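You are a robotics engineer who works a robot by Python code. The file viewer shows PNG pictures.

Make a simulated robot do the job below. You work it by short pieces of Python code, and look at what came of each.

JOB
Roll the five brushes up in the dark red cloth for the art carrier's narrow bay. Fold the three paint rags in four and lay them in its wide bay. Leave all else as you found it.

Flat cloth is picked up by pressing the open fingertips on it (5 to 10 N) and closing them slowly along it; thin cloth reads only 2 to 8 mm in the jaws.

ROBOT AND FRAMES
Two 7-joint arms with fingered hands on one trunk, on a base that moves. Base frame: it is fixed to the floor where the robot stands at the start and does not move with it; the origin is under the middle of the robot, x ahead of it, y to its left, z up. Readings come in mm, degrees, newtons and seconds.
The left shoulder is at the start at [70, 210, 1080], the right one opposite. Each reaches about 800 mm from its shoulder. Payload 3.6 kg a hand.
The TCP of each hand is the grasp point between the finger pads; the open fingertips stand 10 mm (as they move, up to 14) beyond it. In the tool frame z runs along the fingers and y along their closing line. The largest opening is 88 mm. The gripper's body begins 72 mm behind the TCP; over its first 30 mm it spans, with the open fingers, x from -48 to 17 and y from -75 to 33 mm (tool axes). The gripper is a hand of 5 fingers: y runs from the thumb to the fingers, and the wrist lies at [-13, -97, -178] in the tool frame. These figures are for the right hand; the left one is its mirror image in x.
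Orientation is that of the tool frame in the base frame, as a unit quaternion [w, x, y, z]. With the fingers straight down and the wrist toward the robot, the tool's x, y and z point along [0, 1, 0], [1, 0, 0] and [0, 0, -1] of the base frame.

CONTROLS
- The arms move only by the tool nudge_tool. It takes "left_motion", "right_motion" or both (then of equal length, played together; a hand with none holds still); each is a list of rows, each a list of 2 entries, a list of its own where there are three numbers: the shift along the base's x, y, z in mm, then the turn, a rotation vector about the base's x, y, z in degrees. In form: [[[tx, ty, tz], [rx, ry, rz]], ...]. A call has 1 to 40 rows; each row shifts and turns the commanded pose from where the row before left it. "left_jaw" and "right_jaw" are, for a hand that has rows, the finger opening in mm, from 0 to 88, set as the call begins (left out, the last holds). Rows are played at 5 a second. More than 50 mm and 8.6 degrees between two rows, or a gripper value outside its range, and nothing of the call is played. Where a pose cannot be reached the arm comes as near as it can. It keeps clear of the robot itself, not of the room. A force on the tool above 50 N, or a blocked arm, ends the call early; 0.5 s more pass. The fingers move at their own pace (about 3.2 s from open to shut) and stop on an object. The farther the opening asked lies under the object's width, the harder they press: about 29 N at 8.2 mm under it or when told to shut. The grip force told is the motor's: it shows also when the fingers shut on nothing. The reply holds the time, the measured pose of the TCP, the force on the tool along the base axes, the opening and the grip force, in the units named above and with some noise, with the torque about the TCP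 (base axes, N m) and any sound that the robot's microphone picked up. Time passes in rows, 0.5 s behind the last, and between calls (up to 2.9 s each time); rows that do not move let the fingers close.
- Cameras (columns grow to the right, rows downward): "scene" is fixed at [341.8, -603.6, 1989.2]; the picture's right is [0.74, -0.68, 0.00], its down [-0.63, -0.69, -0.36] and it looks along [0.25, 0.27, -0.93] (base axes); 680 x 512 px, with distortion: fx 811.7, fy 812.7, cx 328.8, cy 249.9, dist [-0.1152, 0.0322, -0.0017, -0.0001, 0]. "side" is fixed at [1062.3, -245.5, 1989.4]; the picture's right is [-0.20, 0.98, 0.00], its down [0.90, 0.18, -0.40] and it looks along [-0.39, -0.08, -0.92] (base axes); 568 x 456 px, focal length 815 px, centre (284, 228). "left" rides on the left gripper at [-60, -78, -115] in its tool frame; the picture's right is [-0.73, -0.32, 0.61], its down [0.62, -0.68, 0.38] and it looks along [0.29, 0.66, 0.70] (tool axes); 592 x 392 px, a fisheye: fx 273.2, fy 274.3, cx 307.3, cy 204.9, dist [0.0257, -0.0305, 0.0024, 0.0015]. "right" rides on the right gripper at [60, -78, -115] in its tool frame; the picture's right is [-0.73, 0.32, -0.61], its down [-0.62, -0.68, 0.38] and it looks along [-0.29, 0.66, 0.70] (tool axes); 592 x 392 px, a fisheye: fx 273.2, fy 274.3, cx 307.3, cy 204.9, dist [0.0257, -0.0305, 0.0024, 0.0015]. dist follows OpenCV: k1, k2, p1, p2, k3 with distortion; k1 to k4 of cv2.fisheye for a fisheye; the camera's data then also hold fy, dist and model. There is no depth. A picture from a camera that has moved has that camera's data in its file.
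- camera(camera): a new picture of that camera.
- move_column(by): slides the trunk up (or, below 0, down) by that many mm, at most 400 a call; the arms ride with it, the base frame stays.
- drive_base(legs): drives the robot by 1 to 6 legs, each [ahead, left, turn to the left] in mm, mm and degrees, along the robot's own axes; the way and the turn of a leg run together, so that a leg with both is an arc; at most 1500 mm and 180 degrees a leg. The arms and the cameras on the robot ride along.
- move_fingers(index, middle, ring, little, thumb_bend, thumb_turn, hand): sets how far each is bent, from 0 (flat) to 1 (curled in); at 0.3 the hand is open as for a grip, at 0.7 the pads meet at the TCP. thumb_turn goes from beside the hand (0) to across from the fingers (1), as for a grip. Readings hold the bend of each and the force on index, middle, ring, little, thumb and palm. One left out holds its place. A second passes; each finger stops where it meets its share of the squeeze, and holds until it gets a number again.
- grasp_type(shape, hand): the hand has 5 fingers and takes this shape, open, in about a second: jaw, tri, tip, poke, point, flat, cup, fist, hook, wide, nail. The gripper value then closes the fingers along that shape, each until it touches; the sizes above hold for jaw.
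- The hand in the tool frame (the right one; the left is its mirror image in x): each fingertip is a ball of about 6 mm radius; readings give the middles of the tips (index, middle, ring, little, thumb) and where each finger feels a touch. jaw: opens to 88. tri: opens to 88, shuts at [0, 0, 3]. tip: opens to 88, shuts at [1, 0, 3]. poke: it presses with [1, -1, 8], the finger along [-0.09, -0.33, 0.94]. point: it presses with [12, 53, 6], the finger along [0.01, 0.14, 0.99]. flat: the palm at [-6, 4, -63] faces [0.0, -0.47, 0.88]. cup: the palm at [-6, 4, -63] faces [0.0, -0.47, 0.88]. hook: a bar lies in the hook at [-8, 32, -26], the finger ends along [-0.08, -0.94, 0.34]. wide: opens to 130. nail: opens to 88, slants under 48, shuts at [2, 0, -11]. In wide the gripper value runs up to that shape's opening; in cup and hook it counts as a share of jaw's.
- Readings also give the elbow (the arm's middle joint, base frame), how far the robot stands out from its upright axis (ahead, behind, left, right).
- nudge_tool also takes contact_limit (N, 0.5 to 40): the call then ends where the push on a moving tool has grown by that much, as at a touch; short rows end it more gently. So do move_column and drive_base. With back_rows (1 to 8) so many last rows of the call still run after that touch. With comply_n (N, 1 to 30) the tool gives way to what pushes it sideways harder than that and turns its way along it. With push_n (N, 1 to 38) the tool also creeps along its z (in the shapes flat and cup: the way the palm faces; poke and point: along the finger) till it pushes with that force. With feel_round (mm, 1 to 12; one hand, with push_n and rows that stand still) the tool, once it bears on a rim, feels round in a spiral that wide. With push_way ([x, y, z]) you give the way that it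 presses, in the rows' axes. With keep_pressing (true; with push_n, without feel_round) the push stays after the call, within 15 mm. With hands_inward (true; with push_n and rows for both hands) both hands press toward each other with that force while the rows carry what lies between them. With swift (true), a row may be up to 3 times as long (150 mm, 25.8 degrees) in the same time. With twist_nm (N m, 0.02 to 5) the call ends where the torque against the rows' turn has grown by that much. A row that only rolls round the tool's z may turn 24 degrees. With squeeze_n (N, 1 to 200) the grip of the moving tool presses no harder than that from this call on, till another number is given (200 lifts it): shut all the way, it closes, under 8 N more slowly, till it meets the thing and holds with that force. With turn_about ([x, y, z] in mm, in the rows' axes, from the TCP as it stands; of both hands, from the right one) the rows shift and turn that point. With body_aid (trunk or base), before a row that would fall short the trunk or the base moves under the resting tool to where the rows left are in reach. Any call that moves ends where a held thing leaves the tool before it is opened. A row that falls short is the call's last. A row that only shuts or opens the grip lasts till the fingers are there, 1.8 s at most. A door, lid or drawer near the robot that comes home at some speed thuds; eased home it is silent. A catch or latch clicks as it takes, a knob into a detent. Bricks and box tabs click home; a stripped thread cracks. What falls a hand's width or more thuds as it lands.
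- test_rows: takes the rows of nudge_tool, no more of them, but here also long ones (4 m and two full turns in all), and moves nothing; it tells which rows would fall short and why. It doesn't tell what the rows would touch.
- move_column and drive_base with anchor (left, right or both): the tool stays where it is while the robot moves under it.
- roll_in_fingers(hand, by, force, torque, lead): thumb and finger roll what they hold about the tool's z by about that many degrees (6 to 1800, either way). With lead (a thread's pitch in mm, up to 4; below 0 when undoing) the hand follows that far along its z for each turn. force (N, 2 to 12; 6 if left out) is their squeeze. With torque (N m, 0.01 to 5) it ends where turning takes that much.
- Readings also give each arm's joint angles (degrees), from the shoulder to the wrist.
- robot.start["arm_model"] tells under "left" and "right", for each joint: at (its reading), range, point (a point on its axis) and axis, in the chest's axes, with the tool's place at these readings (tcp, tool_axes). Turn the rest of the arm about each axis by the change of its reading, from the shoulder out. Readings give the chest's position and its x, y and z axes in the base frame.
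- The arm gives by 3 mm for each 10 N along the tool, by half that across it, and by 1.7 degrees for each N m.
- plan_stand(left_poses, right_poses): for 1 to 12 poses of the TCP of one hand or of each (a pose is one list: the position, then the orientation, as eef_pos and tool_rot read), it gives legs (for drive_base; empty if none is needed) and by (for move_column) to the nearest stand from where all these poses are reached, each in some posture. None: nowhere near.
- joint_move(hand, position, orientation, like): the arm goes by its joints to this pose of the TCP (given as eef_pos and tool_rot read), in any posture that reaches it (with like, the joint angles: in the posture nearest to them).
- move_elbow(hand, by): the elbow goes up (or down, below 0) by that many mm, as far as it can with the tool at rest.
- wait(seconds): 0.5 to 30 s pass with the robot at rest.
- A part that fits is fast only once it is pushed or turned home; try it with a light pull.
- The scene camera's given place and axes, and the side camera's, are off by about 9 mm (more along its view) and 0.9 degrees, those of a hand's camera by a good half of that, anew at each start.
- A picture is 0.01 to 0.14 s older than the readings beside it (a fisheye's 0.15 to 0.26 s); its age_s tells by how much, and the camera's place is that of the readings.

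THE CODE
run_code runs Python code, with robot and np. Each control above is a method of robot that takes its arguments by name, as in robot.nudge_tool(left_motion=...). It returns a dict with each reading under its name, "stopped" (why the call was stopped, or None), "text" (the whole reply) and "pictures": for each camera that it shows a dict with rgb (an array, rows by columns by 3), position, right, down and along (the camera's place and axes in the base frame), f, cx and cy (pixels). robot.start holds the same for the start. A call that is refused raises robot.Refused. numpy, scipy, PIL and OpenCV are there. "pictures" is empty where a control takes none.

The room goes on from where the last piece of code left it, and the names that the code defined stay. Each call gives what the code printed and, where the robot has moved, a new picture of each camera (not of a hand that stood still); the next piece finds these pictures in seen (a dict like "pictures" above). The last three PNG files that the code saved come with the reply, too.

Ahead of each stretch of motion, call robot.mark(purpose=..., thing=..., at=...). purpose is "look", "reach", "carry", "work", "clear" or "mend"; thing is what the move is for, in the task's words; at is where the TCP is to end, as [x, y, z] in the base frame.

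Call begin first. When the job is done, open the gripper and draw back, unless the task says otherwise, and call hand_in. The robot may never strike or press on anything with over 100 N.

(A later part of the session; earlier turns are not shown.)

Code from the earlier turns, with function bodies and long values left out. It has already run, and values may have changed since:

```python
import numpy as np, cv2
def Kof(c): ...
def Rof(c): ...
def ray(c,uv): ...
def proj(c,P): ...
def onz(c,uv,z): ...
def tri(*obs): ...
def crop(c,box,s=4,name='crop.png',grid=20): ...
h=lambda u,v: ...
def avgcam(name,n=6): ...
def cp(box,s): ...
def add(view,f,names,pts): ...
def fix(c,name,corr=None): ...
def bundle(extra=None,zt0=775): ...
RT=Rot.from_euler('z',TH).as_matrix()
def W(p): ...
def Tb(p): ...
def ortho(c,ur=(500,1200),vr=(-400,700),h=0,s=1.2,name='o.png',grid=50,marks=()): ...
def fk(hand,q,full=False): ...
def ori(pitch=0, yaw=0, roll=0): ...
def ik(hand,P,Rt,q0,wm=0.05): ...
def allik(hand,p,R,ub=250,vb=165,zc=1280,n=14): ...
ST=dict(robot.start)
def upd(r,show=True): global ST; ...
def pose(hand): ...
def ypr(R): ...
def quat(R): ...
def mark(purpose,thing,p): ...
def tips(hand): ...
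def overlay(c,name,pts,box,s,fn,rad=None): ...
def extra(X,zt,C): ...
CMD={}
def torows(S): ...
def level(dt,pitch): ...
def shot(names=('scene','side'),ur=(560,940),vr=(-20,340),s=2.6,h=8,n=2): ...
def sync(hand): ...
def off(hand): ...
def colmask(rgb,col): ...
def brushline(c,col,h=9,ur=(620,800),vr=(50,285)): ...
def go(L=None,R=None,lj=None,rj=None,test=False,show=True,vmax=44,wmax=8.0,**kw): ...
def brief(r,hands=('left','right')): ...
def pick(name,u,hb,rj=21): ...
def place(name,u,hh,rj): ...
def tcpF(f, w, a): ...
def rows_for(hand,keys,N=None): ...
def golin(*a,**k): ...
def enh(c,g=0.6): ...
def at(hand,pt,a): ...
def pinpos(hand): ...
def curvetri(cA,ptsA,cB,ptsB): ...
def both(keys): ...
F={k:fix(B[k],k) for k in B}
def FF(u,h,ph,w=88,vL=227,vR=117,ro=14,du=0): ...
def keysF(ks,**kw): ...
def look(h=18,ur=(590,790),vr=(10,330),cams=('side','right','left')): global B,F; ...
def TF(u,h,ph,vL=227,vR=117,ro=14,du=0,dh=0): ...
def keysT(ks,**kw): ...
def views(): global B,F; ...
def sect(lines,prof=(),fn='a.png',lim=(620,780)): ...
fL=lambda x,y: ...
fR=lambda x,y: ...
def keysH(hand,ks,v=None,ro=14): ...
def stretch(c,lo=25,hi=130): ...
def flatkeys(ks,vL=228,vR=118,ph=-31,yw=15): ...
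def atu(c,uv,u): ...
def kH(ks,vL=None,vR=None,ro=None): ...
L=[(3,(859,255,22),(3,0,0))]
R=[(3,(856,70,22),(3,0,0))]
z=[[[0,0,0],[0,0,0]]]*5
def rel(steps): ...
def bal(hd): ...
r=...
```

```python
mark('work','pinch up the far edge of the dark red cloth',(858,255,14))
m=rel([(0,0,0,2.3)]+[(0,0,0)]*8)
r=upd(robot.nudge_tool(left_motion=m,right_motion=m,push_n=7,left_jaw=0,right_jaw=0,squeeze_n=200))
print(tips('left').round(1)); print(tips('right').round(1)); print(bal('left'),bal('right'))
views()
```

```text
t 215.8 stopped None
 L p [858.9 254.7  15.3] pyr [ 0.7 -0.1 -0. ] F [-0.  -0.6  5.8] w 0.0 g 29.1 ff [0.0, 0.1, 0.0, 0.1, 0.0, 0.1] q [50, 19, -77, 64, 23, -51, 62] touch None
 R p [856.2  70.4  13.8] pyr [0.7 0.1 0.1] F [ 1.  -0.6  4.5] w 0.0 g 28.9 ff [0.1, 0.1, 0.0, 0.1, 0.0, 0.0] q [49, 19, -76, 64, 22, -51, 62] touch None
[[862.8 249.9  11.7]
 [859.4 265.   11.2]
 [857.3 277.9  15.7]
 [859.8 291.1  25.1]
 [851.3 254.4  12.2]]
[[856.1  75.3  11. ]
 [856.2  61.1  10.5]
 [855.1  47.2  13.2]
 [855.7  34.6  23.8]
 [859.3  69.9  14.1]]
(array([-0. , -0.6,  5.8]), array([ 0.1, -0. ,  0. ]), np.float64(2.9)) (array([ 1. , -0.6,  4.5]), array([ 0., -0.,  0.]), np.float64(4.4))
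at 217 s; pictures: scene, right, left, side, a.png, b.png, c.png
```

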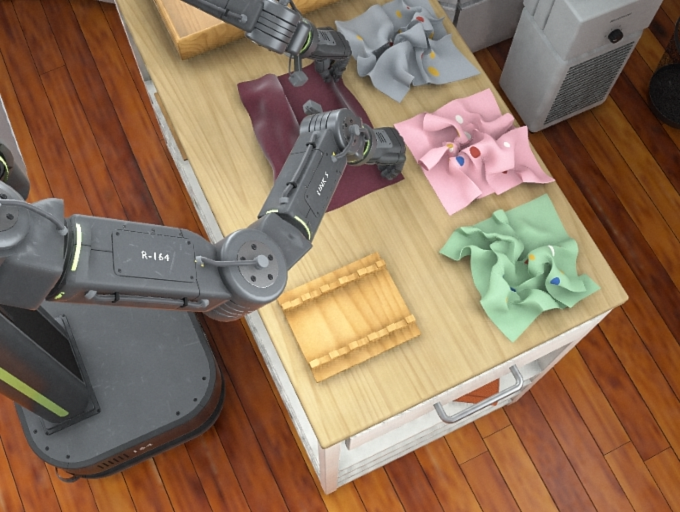

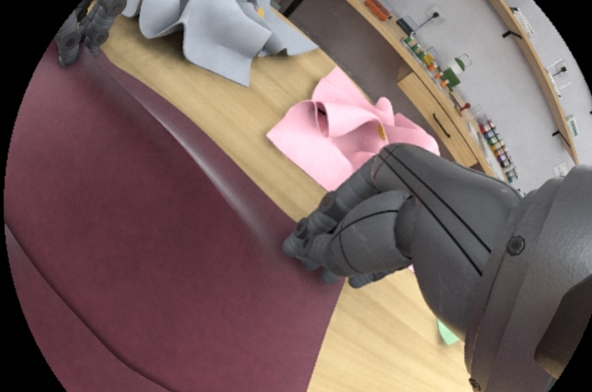

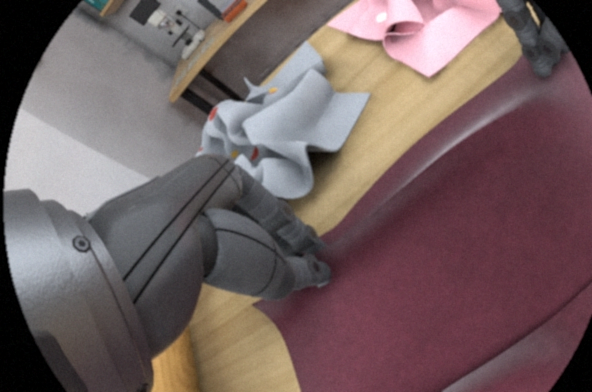

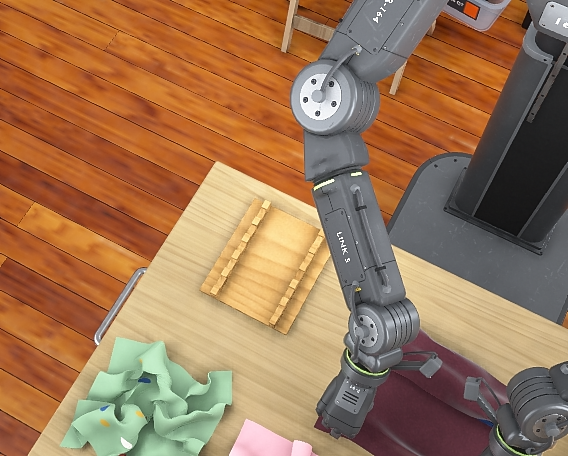

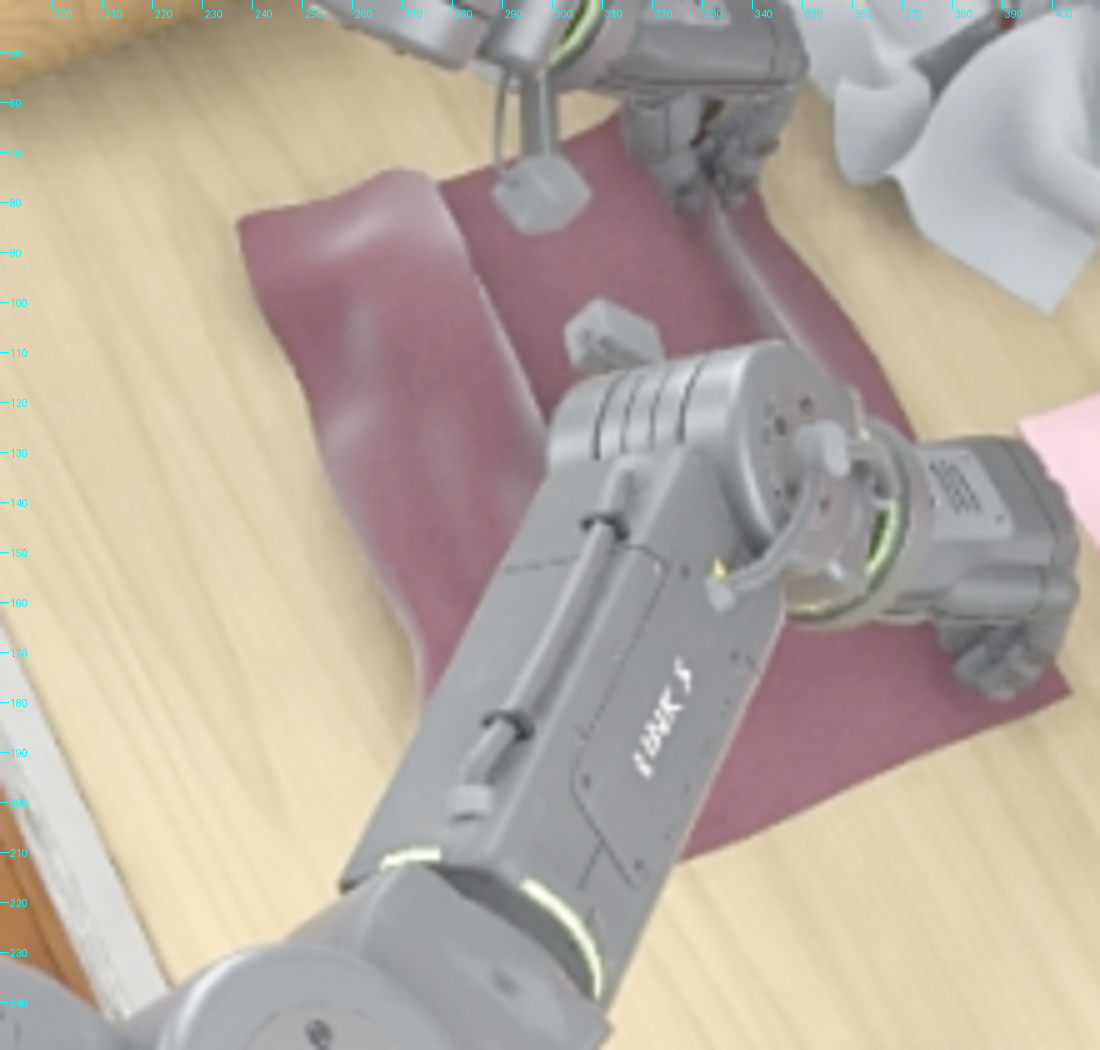

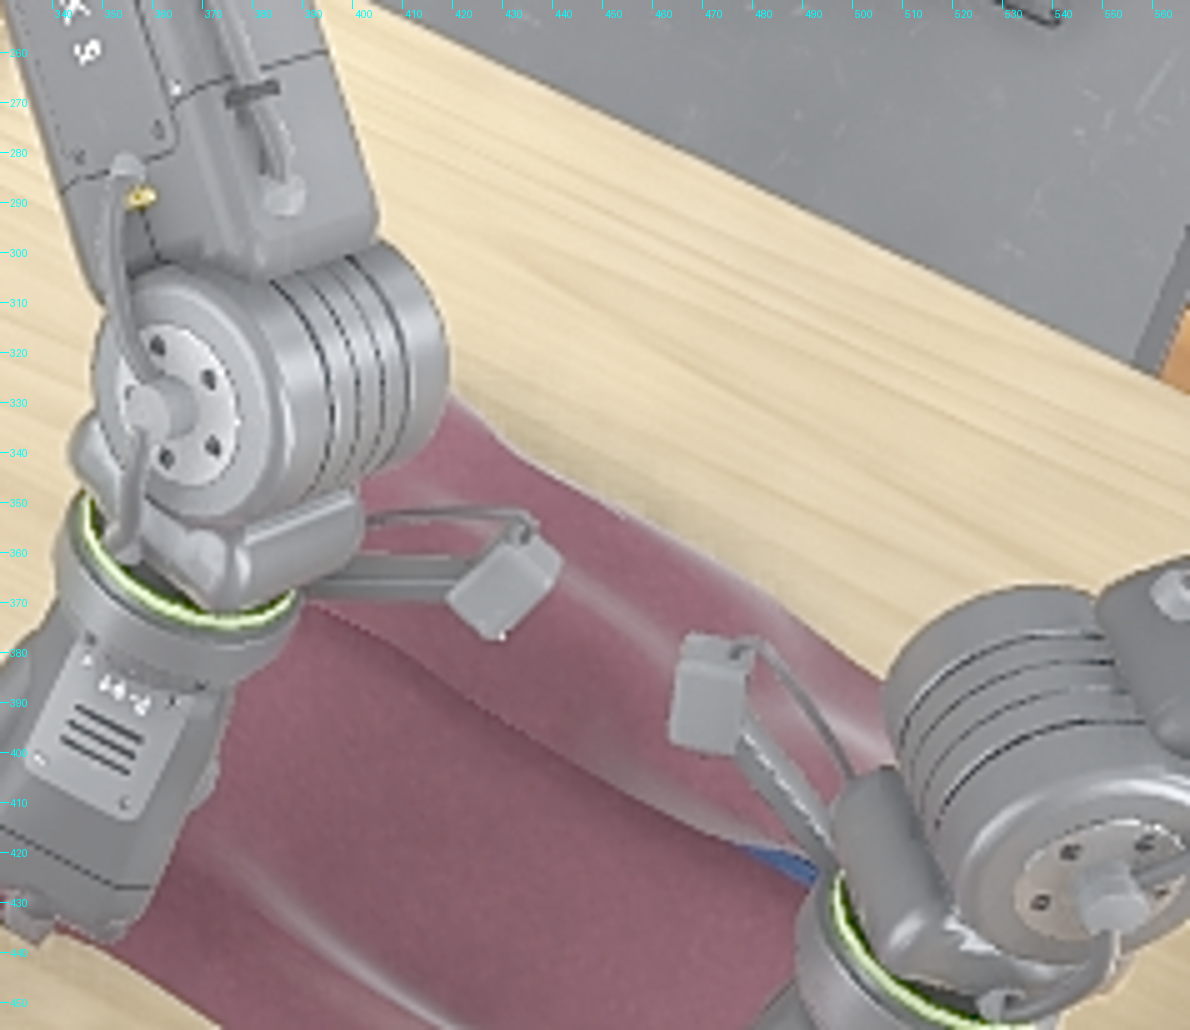

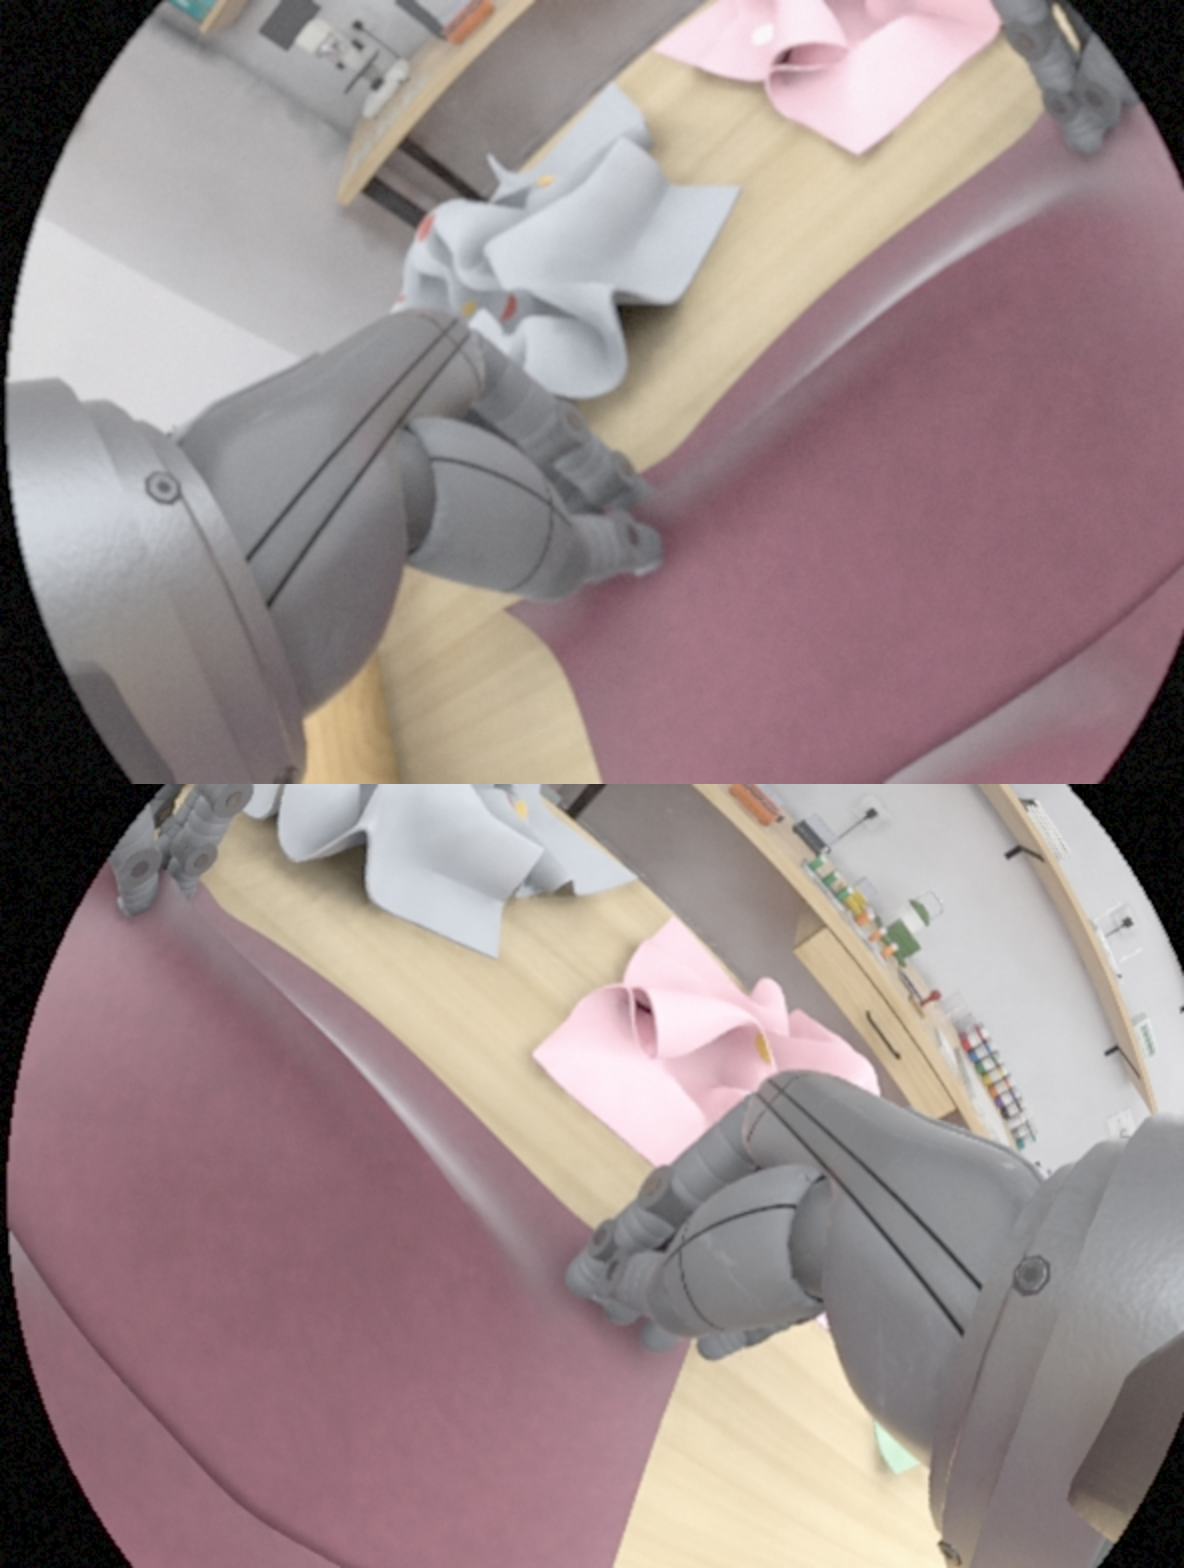

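```python
sync('left');sync('right'); print(CMD)
mark('mend','far edge of the dark red cloth',(856,76,26))
r=go(R=[(2,(856,71,24),(0.7,0,0))])
r=go(R=[(7,(857,76,26),(0.7,0,0))],rj=40)
look(h=6,ur=(780,920),vr=(0,320),cams=('scene','right','left'))
print(tips('right').round(1))
```

```text
{'left': (array([858.9, 254.7,  13. ]), array([ 0.7, -0.1, -0. ])), 'right': (array([856.2,  70.4,  12. ]), array([0.7, 0.1, 0.1]))}
t 218.1 stopped None
 R p [855.   70.5  23.1] pyr [0.8 0.1 0. ] F [ 0.   0.2 -0.8] w 0.0 g 17.2 ff [0.0, 0.0, 0.0, 0.0, 0.0, 0.0] q [49, 20, -75, 67, 22, -53, 62] touch None
t 220.6 stopped None
 R p [856.3  74.9  25.1] pyr [0.8 0.1 0. ] F [ 0.7 -0.1 -1.1] w 39.6 g 0.2 ff [0.0, 0.0, 0.0, 0.0, 0.0, 0.1] q [50, 20, -75, 67, 22, -53, 62] touch None
[[882.4  79.8  20.6]
 [882.7  65.2  20.2]
 [882.5  51.7  25.1]
 [883.9  38.8  35. ]
 [828.2  75.4  22.7]]
at 221 s; pictures: scene, right, side, a.png, b.png, c.png
```

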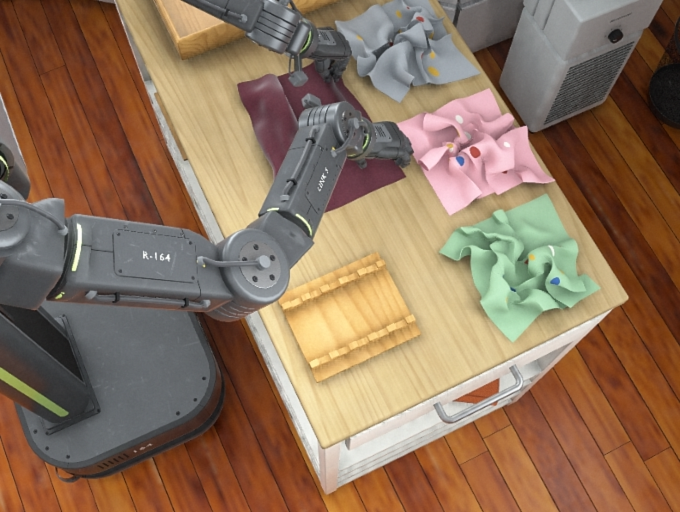

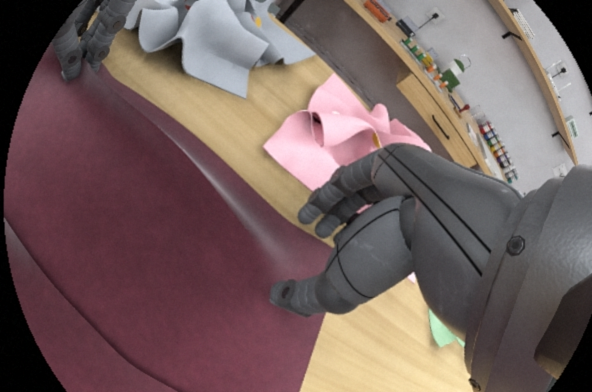

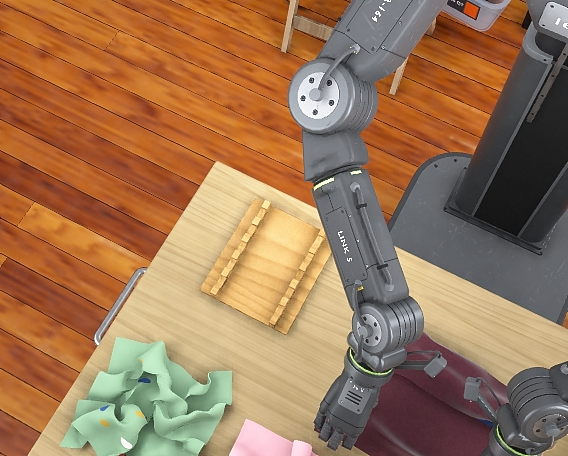

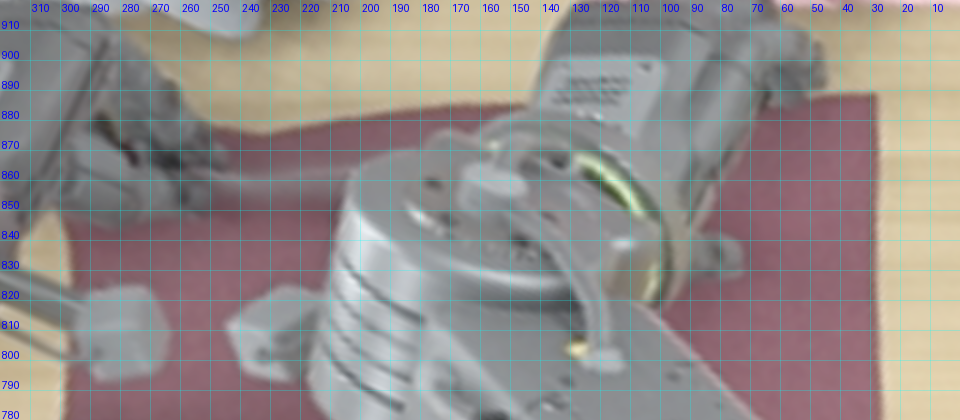

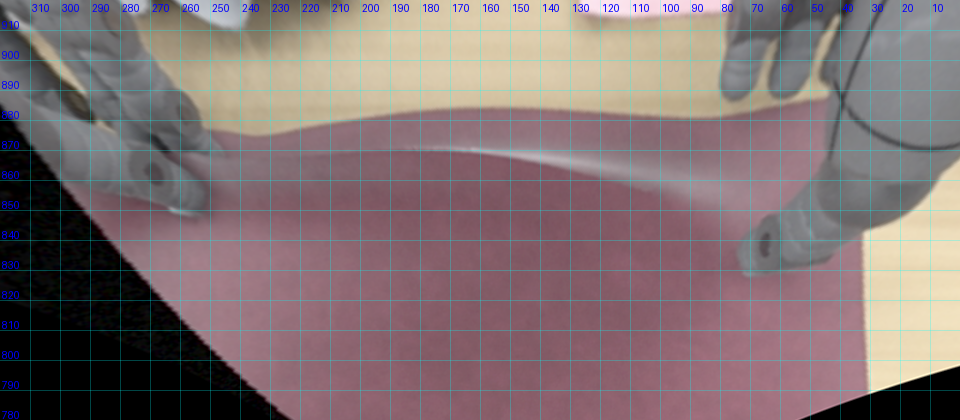

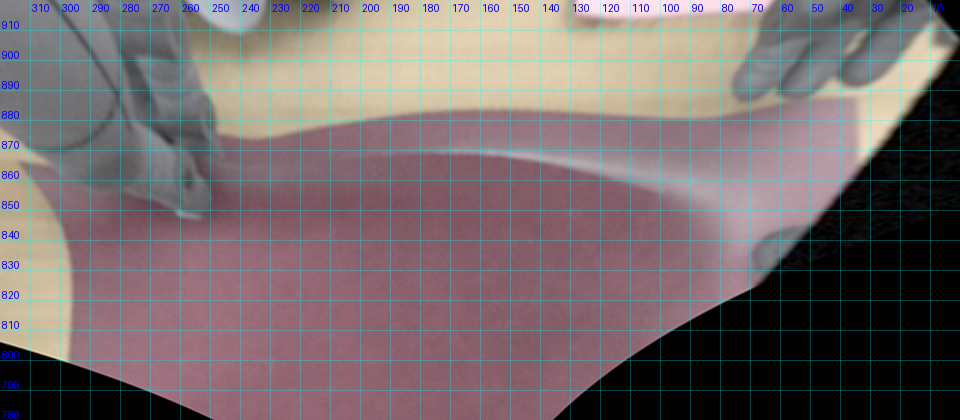

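```python
mark('mend','far edge of the dark red cloth',(850,96,13))
r=go(R=[(2,(852,90,24),(0.7,0,0)),(4,(849.5,96,16),(0.7,0,0))],rj=36)
r=upd(robot.nudge_tool(right_motion=rel([(0,0,-1)]+[(0,0,0)]*4),push_n=8)); print(bal('right'))
r=upd(robot.nudge_tool(right_motion=rel([(0,0,0)]*8),push_n=8,right_jaw=0,squeeze_n=200)); print(bal('right'))
print(tips('left').round(1));print(tips('right').round(1))
views()
```

```text
t 221.7 stopped None
 R p [848.3  95.7  15.4] pyr [0.8 0.1 0. ] F [ 0.3 -0.3 -0.8] w 36.5 g 0.1 ff [0.0, 0.1, 0.0, 0.0, 0.1, 0.0] q [48, 17, -76, 65, 20, -54, 64] touch None
t 223.1 stopped None
 L p [858.5 255.   15.4] pyr [ 0.7 -0.1  0.1] F [ 0.4 -0.7  6. ] w 0.0 g 29.5 ff [0.0, 0.1, 0.1, 0.0, 0.1, 0.0] q [50, 19, -77, 64, 23, -51, 62] touch None
 R p [848.8  95.9  14.6] pyr [0.2 0.1 0.1] F [-0.3 -0.3  9.5] w 35.5 g 0.0 ff [0.0, 0.0, 0.0, 0.0, 0.1, 0.1] q [48, 17, -75, 65, 19, -53, 64] touch None
(array([-0.3, -0.3,  9.5]), array([ 0. , -0.2,  0. ]), np.float64(23.0))
t 226.7 stopped None
 L p [858.5 255.   15.4] pyr [ 0.7 -0.1 -0. ] F [ 0.6 -1.   5.8] w 0.0 g 28.6 ff [0.1, 0.0, 0.0, 0.0, 0.1, 0.0] q [50, 19, -77, 64, 23, -51, 62] touch None
 R p [848.7  96.7  15.2] pyr [ 0.7  0.1 -0. ] F [-0.6  1.4  7.4] w 0.0 g 28.8 ff [0.0, 0.1, 0.1, 0.1, 0.1, 0.0] q [48, 16, -75, 65, 20, -53, 63] touch None
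(array([-0.6,  1.4,  7.4]), array([-0.1,  0.1,  0. ]), np.float64(-9.1))
[[862.4 250.2  11.8]
 [860.1 263.5  11.8]
 [856.8 278.2  15.8]
 [859.4 291.4  25.2]
 [851.7 255.7  12.8]]
[[851.6 102.2  11.5]
 [850.3  87.2  10.8]
 [846.8  74.2  15.8]
 [849.   60.6  25.3]
 [840.9  96.7  12.7]]
at 227 s; pictures: scene, right, side, a.png, b.png, c.png
```

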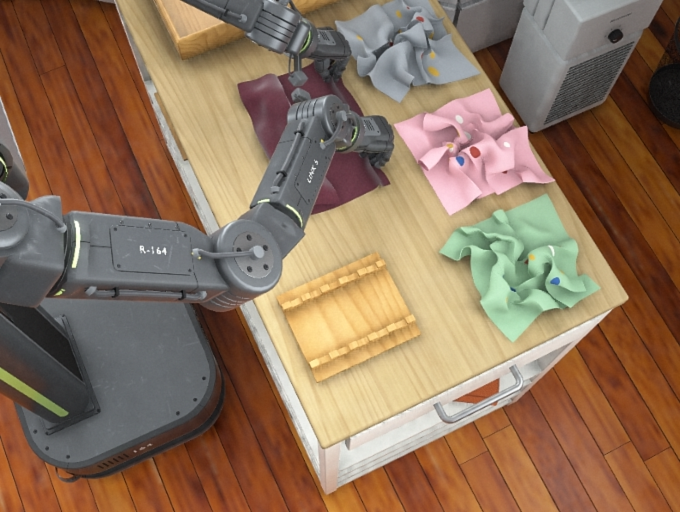

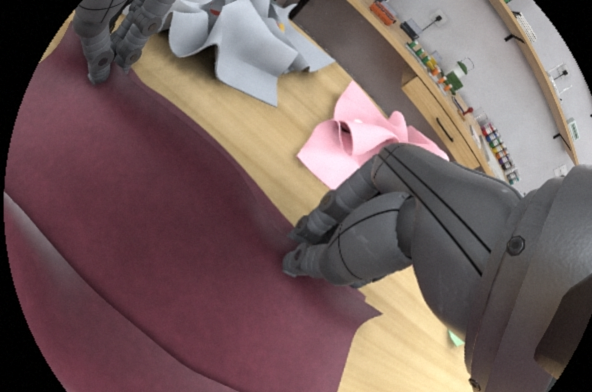

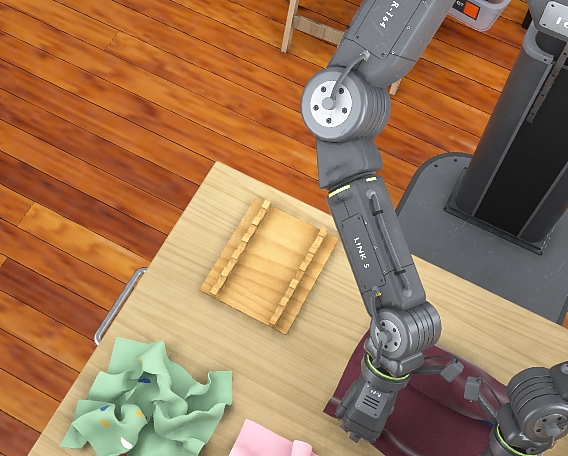

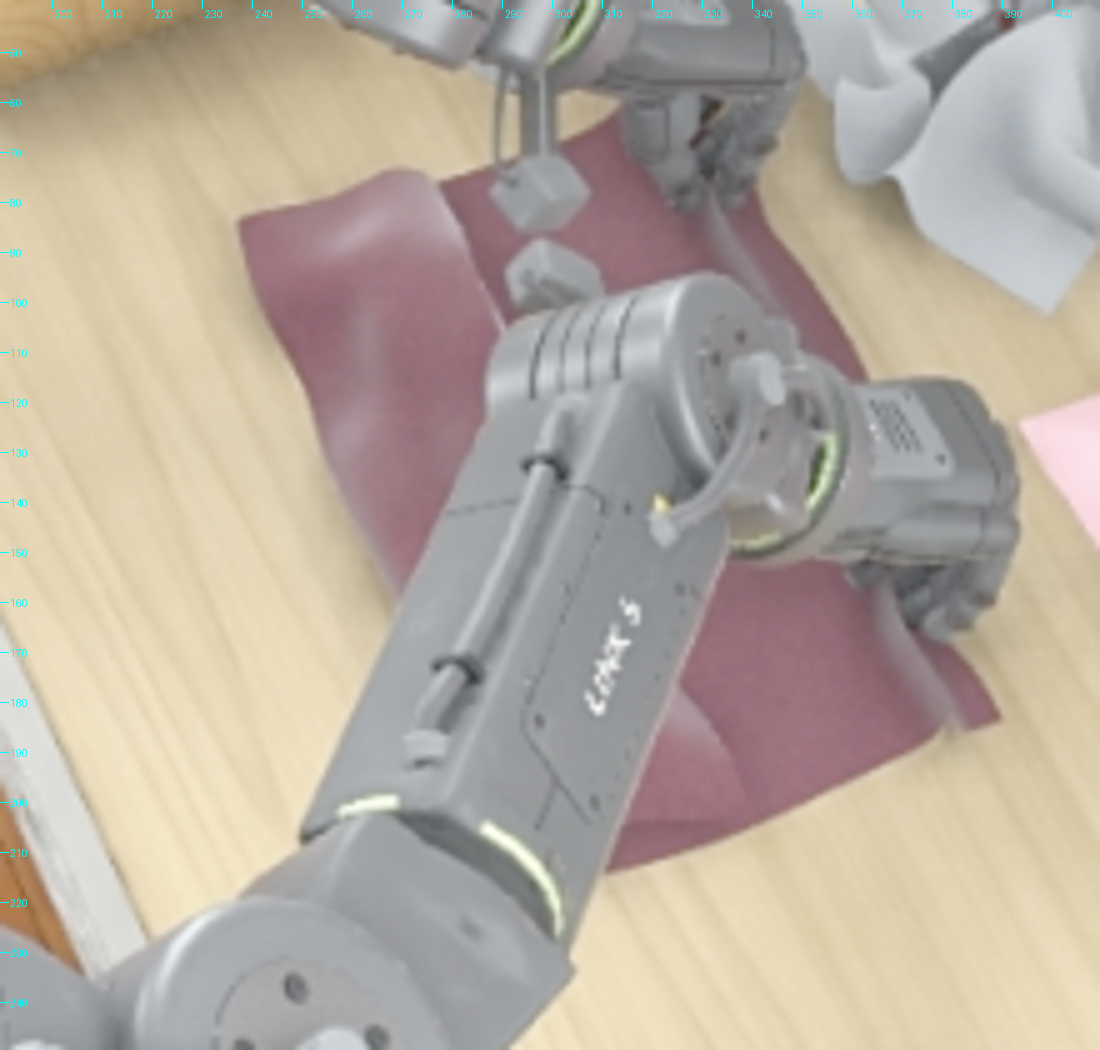

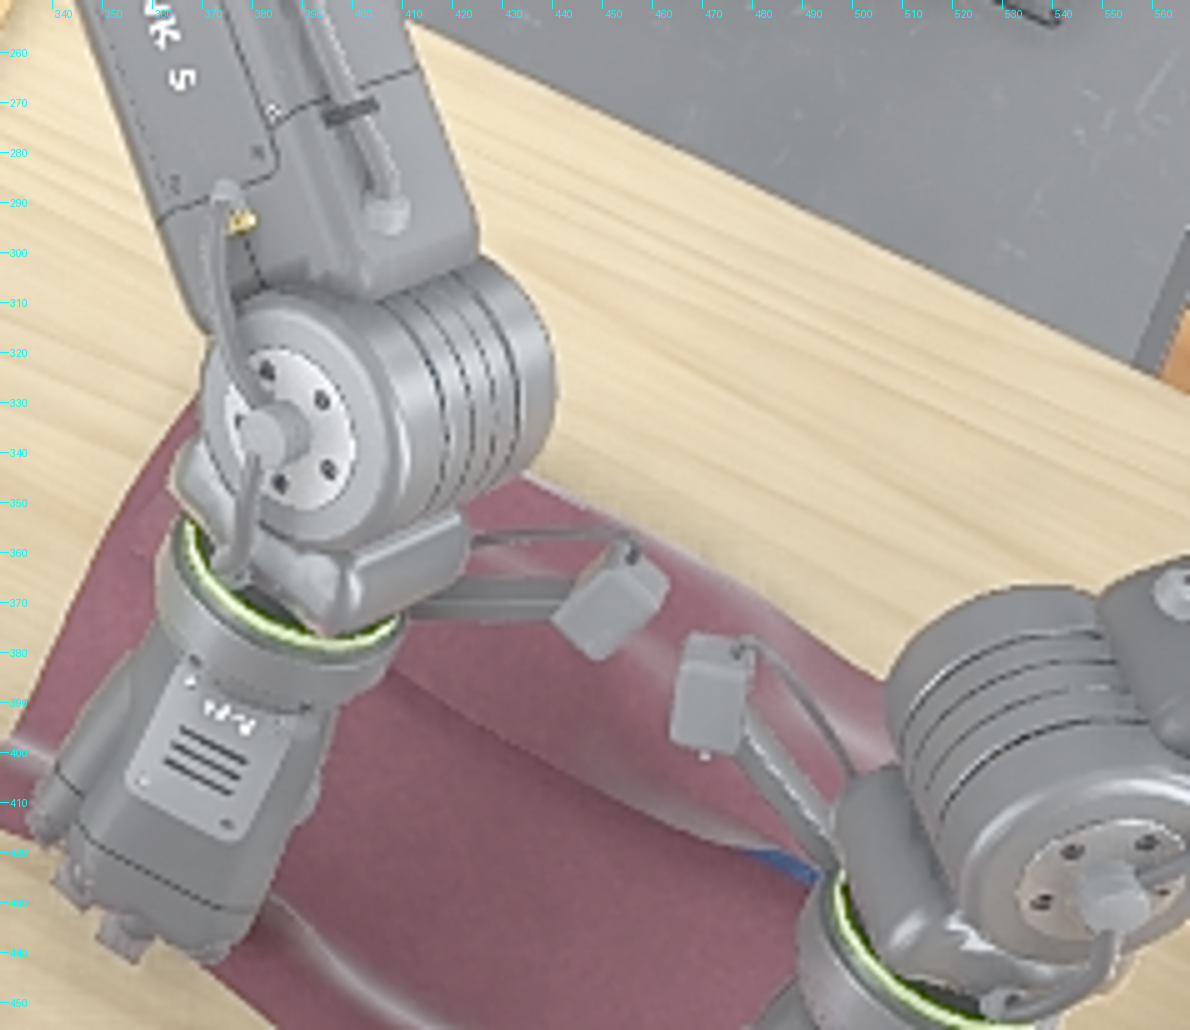

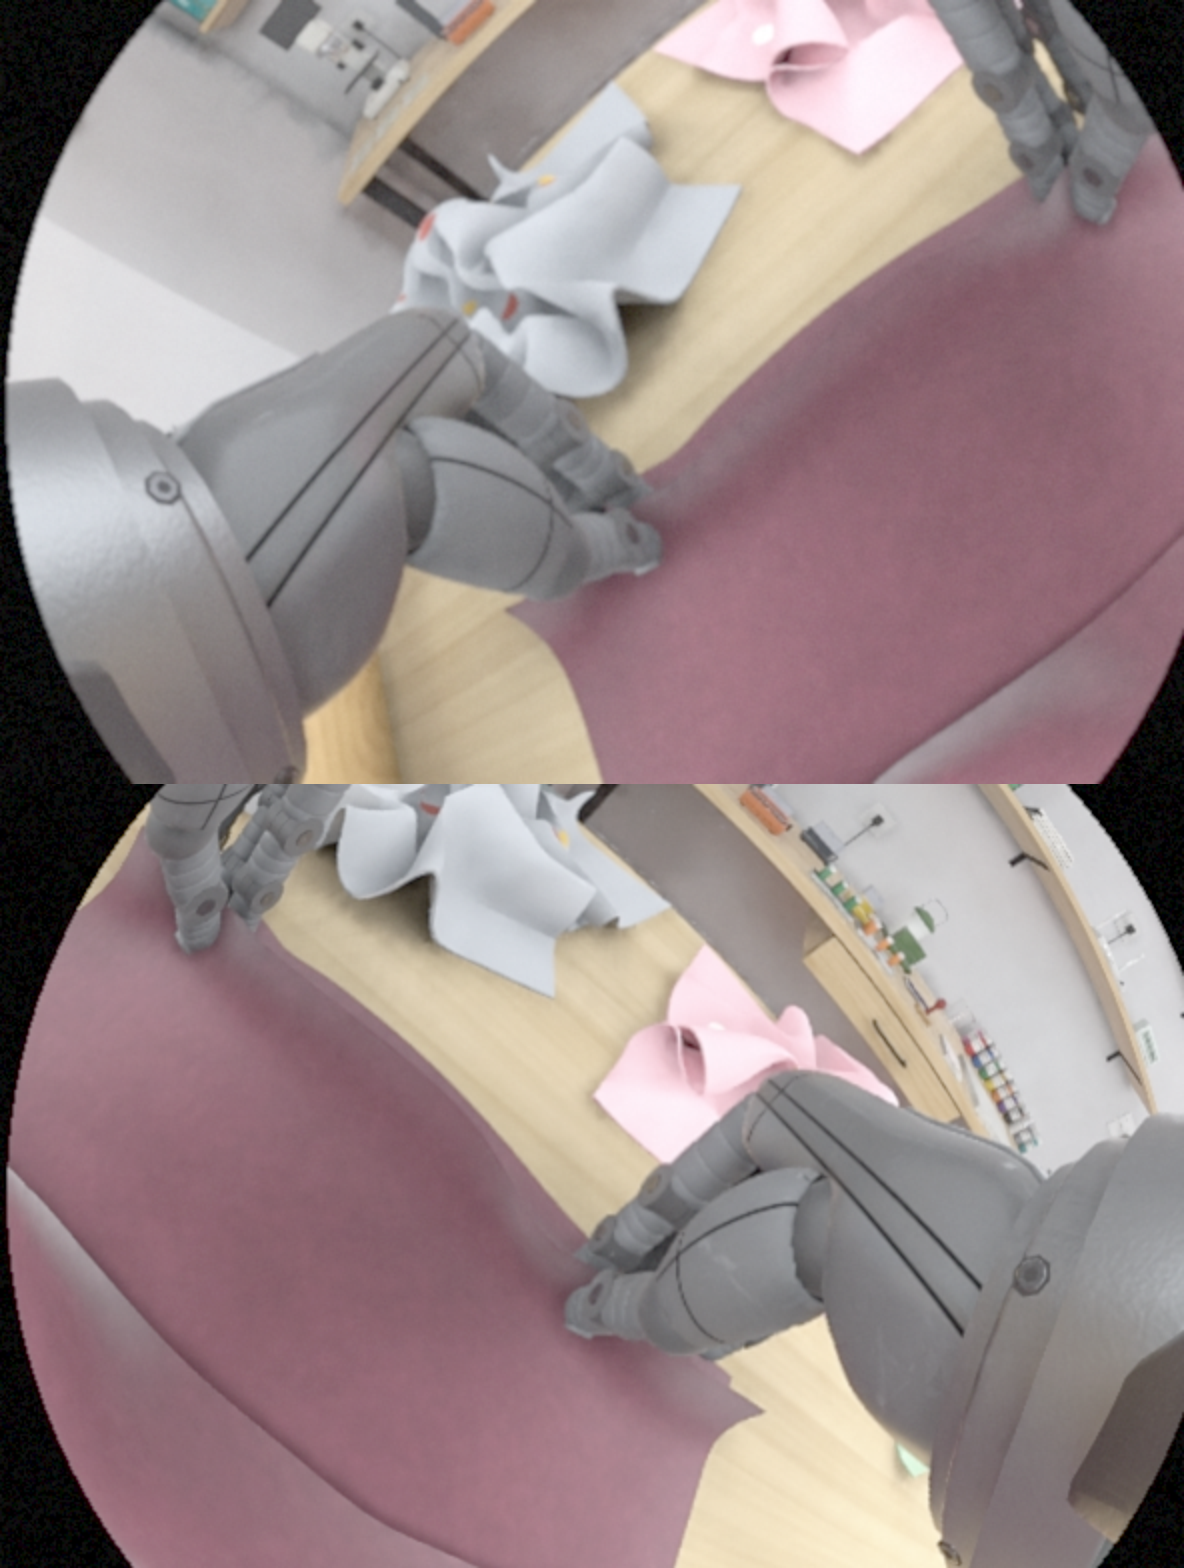

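```python
sync('left');sync('right')
L=[(2,(856,255,34),(0,0,0)),(5,(828,255,74),(-2,0,0)),(8,(785,255,104),(-5,0,0)),(12,(735,255,132),(-8,0,0))]
R=[(2,(847,96,34),(0,0,0)),(5,(821,96,74),(-2,0,0)),(8,(781,96,104),(-5,0,0)),(12,(735,96,132),(-8,0,0))]
mark('work','wind the dark red cloth round the brushes',L[-1][1])
r=go(L,R)
views()
print(tips('left').round(1));print(tips('right').round(1))
```

```text
t 229.7 stopped None
 L p [735.3 255.6 131.4] pyr [-7.8  0.1 -0.1] F [ 1.1 -0.5  0.2] w 0.0 g 28.9 ff [0.0, 0.0, 0.0, 0.0, 0.0, 0.0] q [45, 38, -76, 117, 9, -80, 77] touch None
 R p [735.   95.1 131.2] pyr [-7.7 -0.3  0.2] F [ 0.4  1.3 -1. ] w 0.0 g 29.2 ff [0.0, 0.2, 0.0, 0.0, 0.0, 0.0] q [51, 35, -83, 115, 10, -81, 83] touch None
[[739.8 250.8 128.4]
 [737.9 264.9 127.2]
 [733.6 278.8 131.5]
 [734.6 292.  141.2]
 [729.  256.3 127.8]]
[[738.4 100.6 127.9]
 [737.1  85.6 127. ]
 [732.8  72.6 131.4]
 [733.5  58.9 141.1]
 [728.5  95.2 127.3]]
at 230 s; pictures: scene, right, left, side, a.png, b.png, c.png
```

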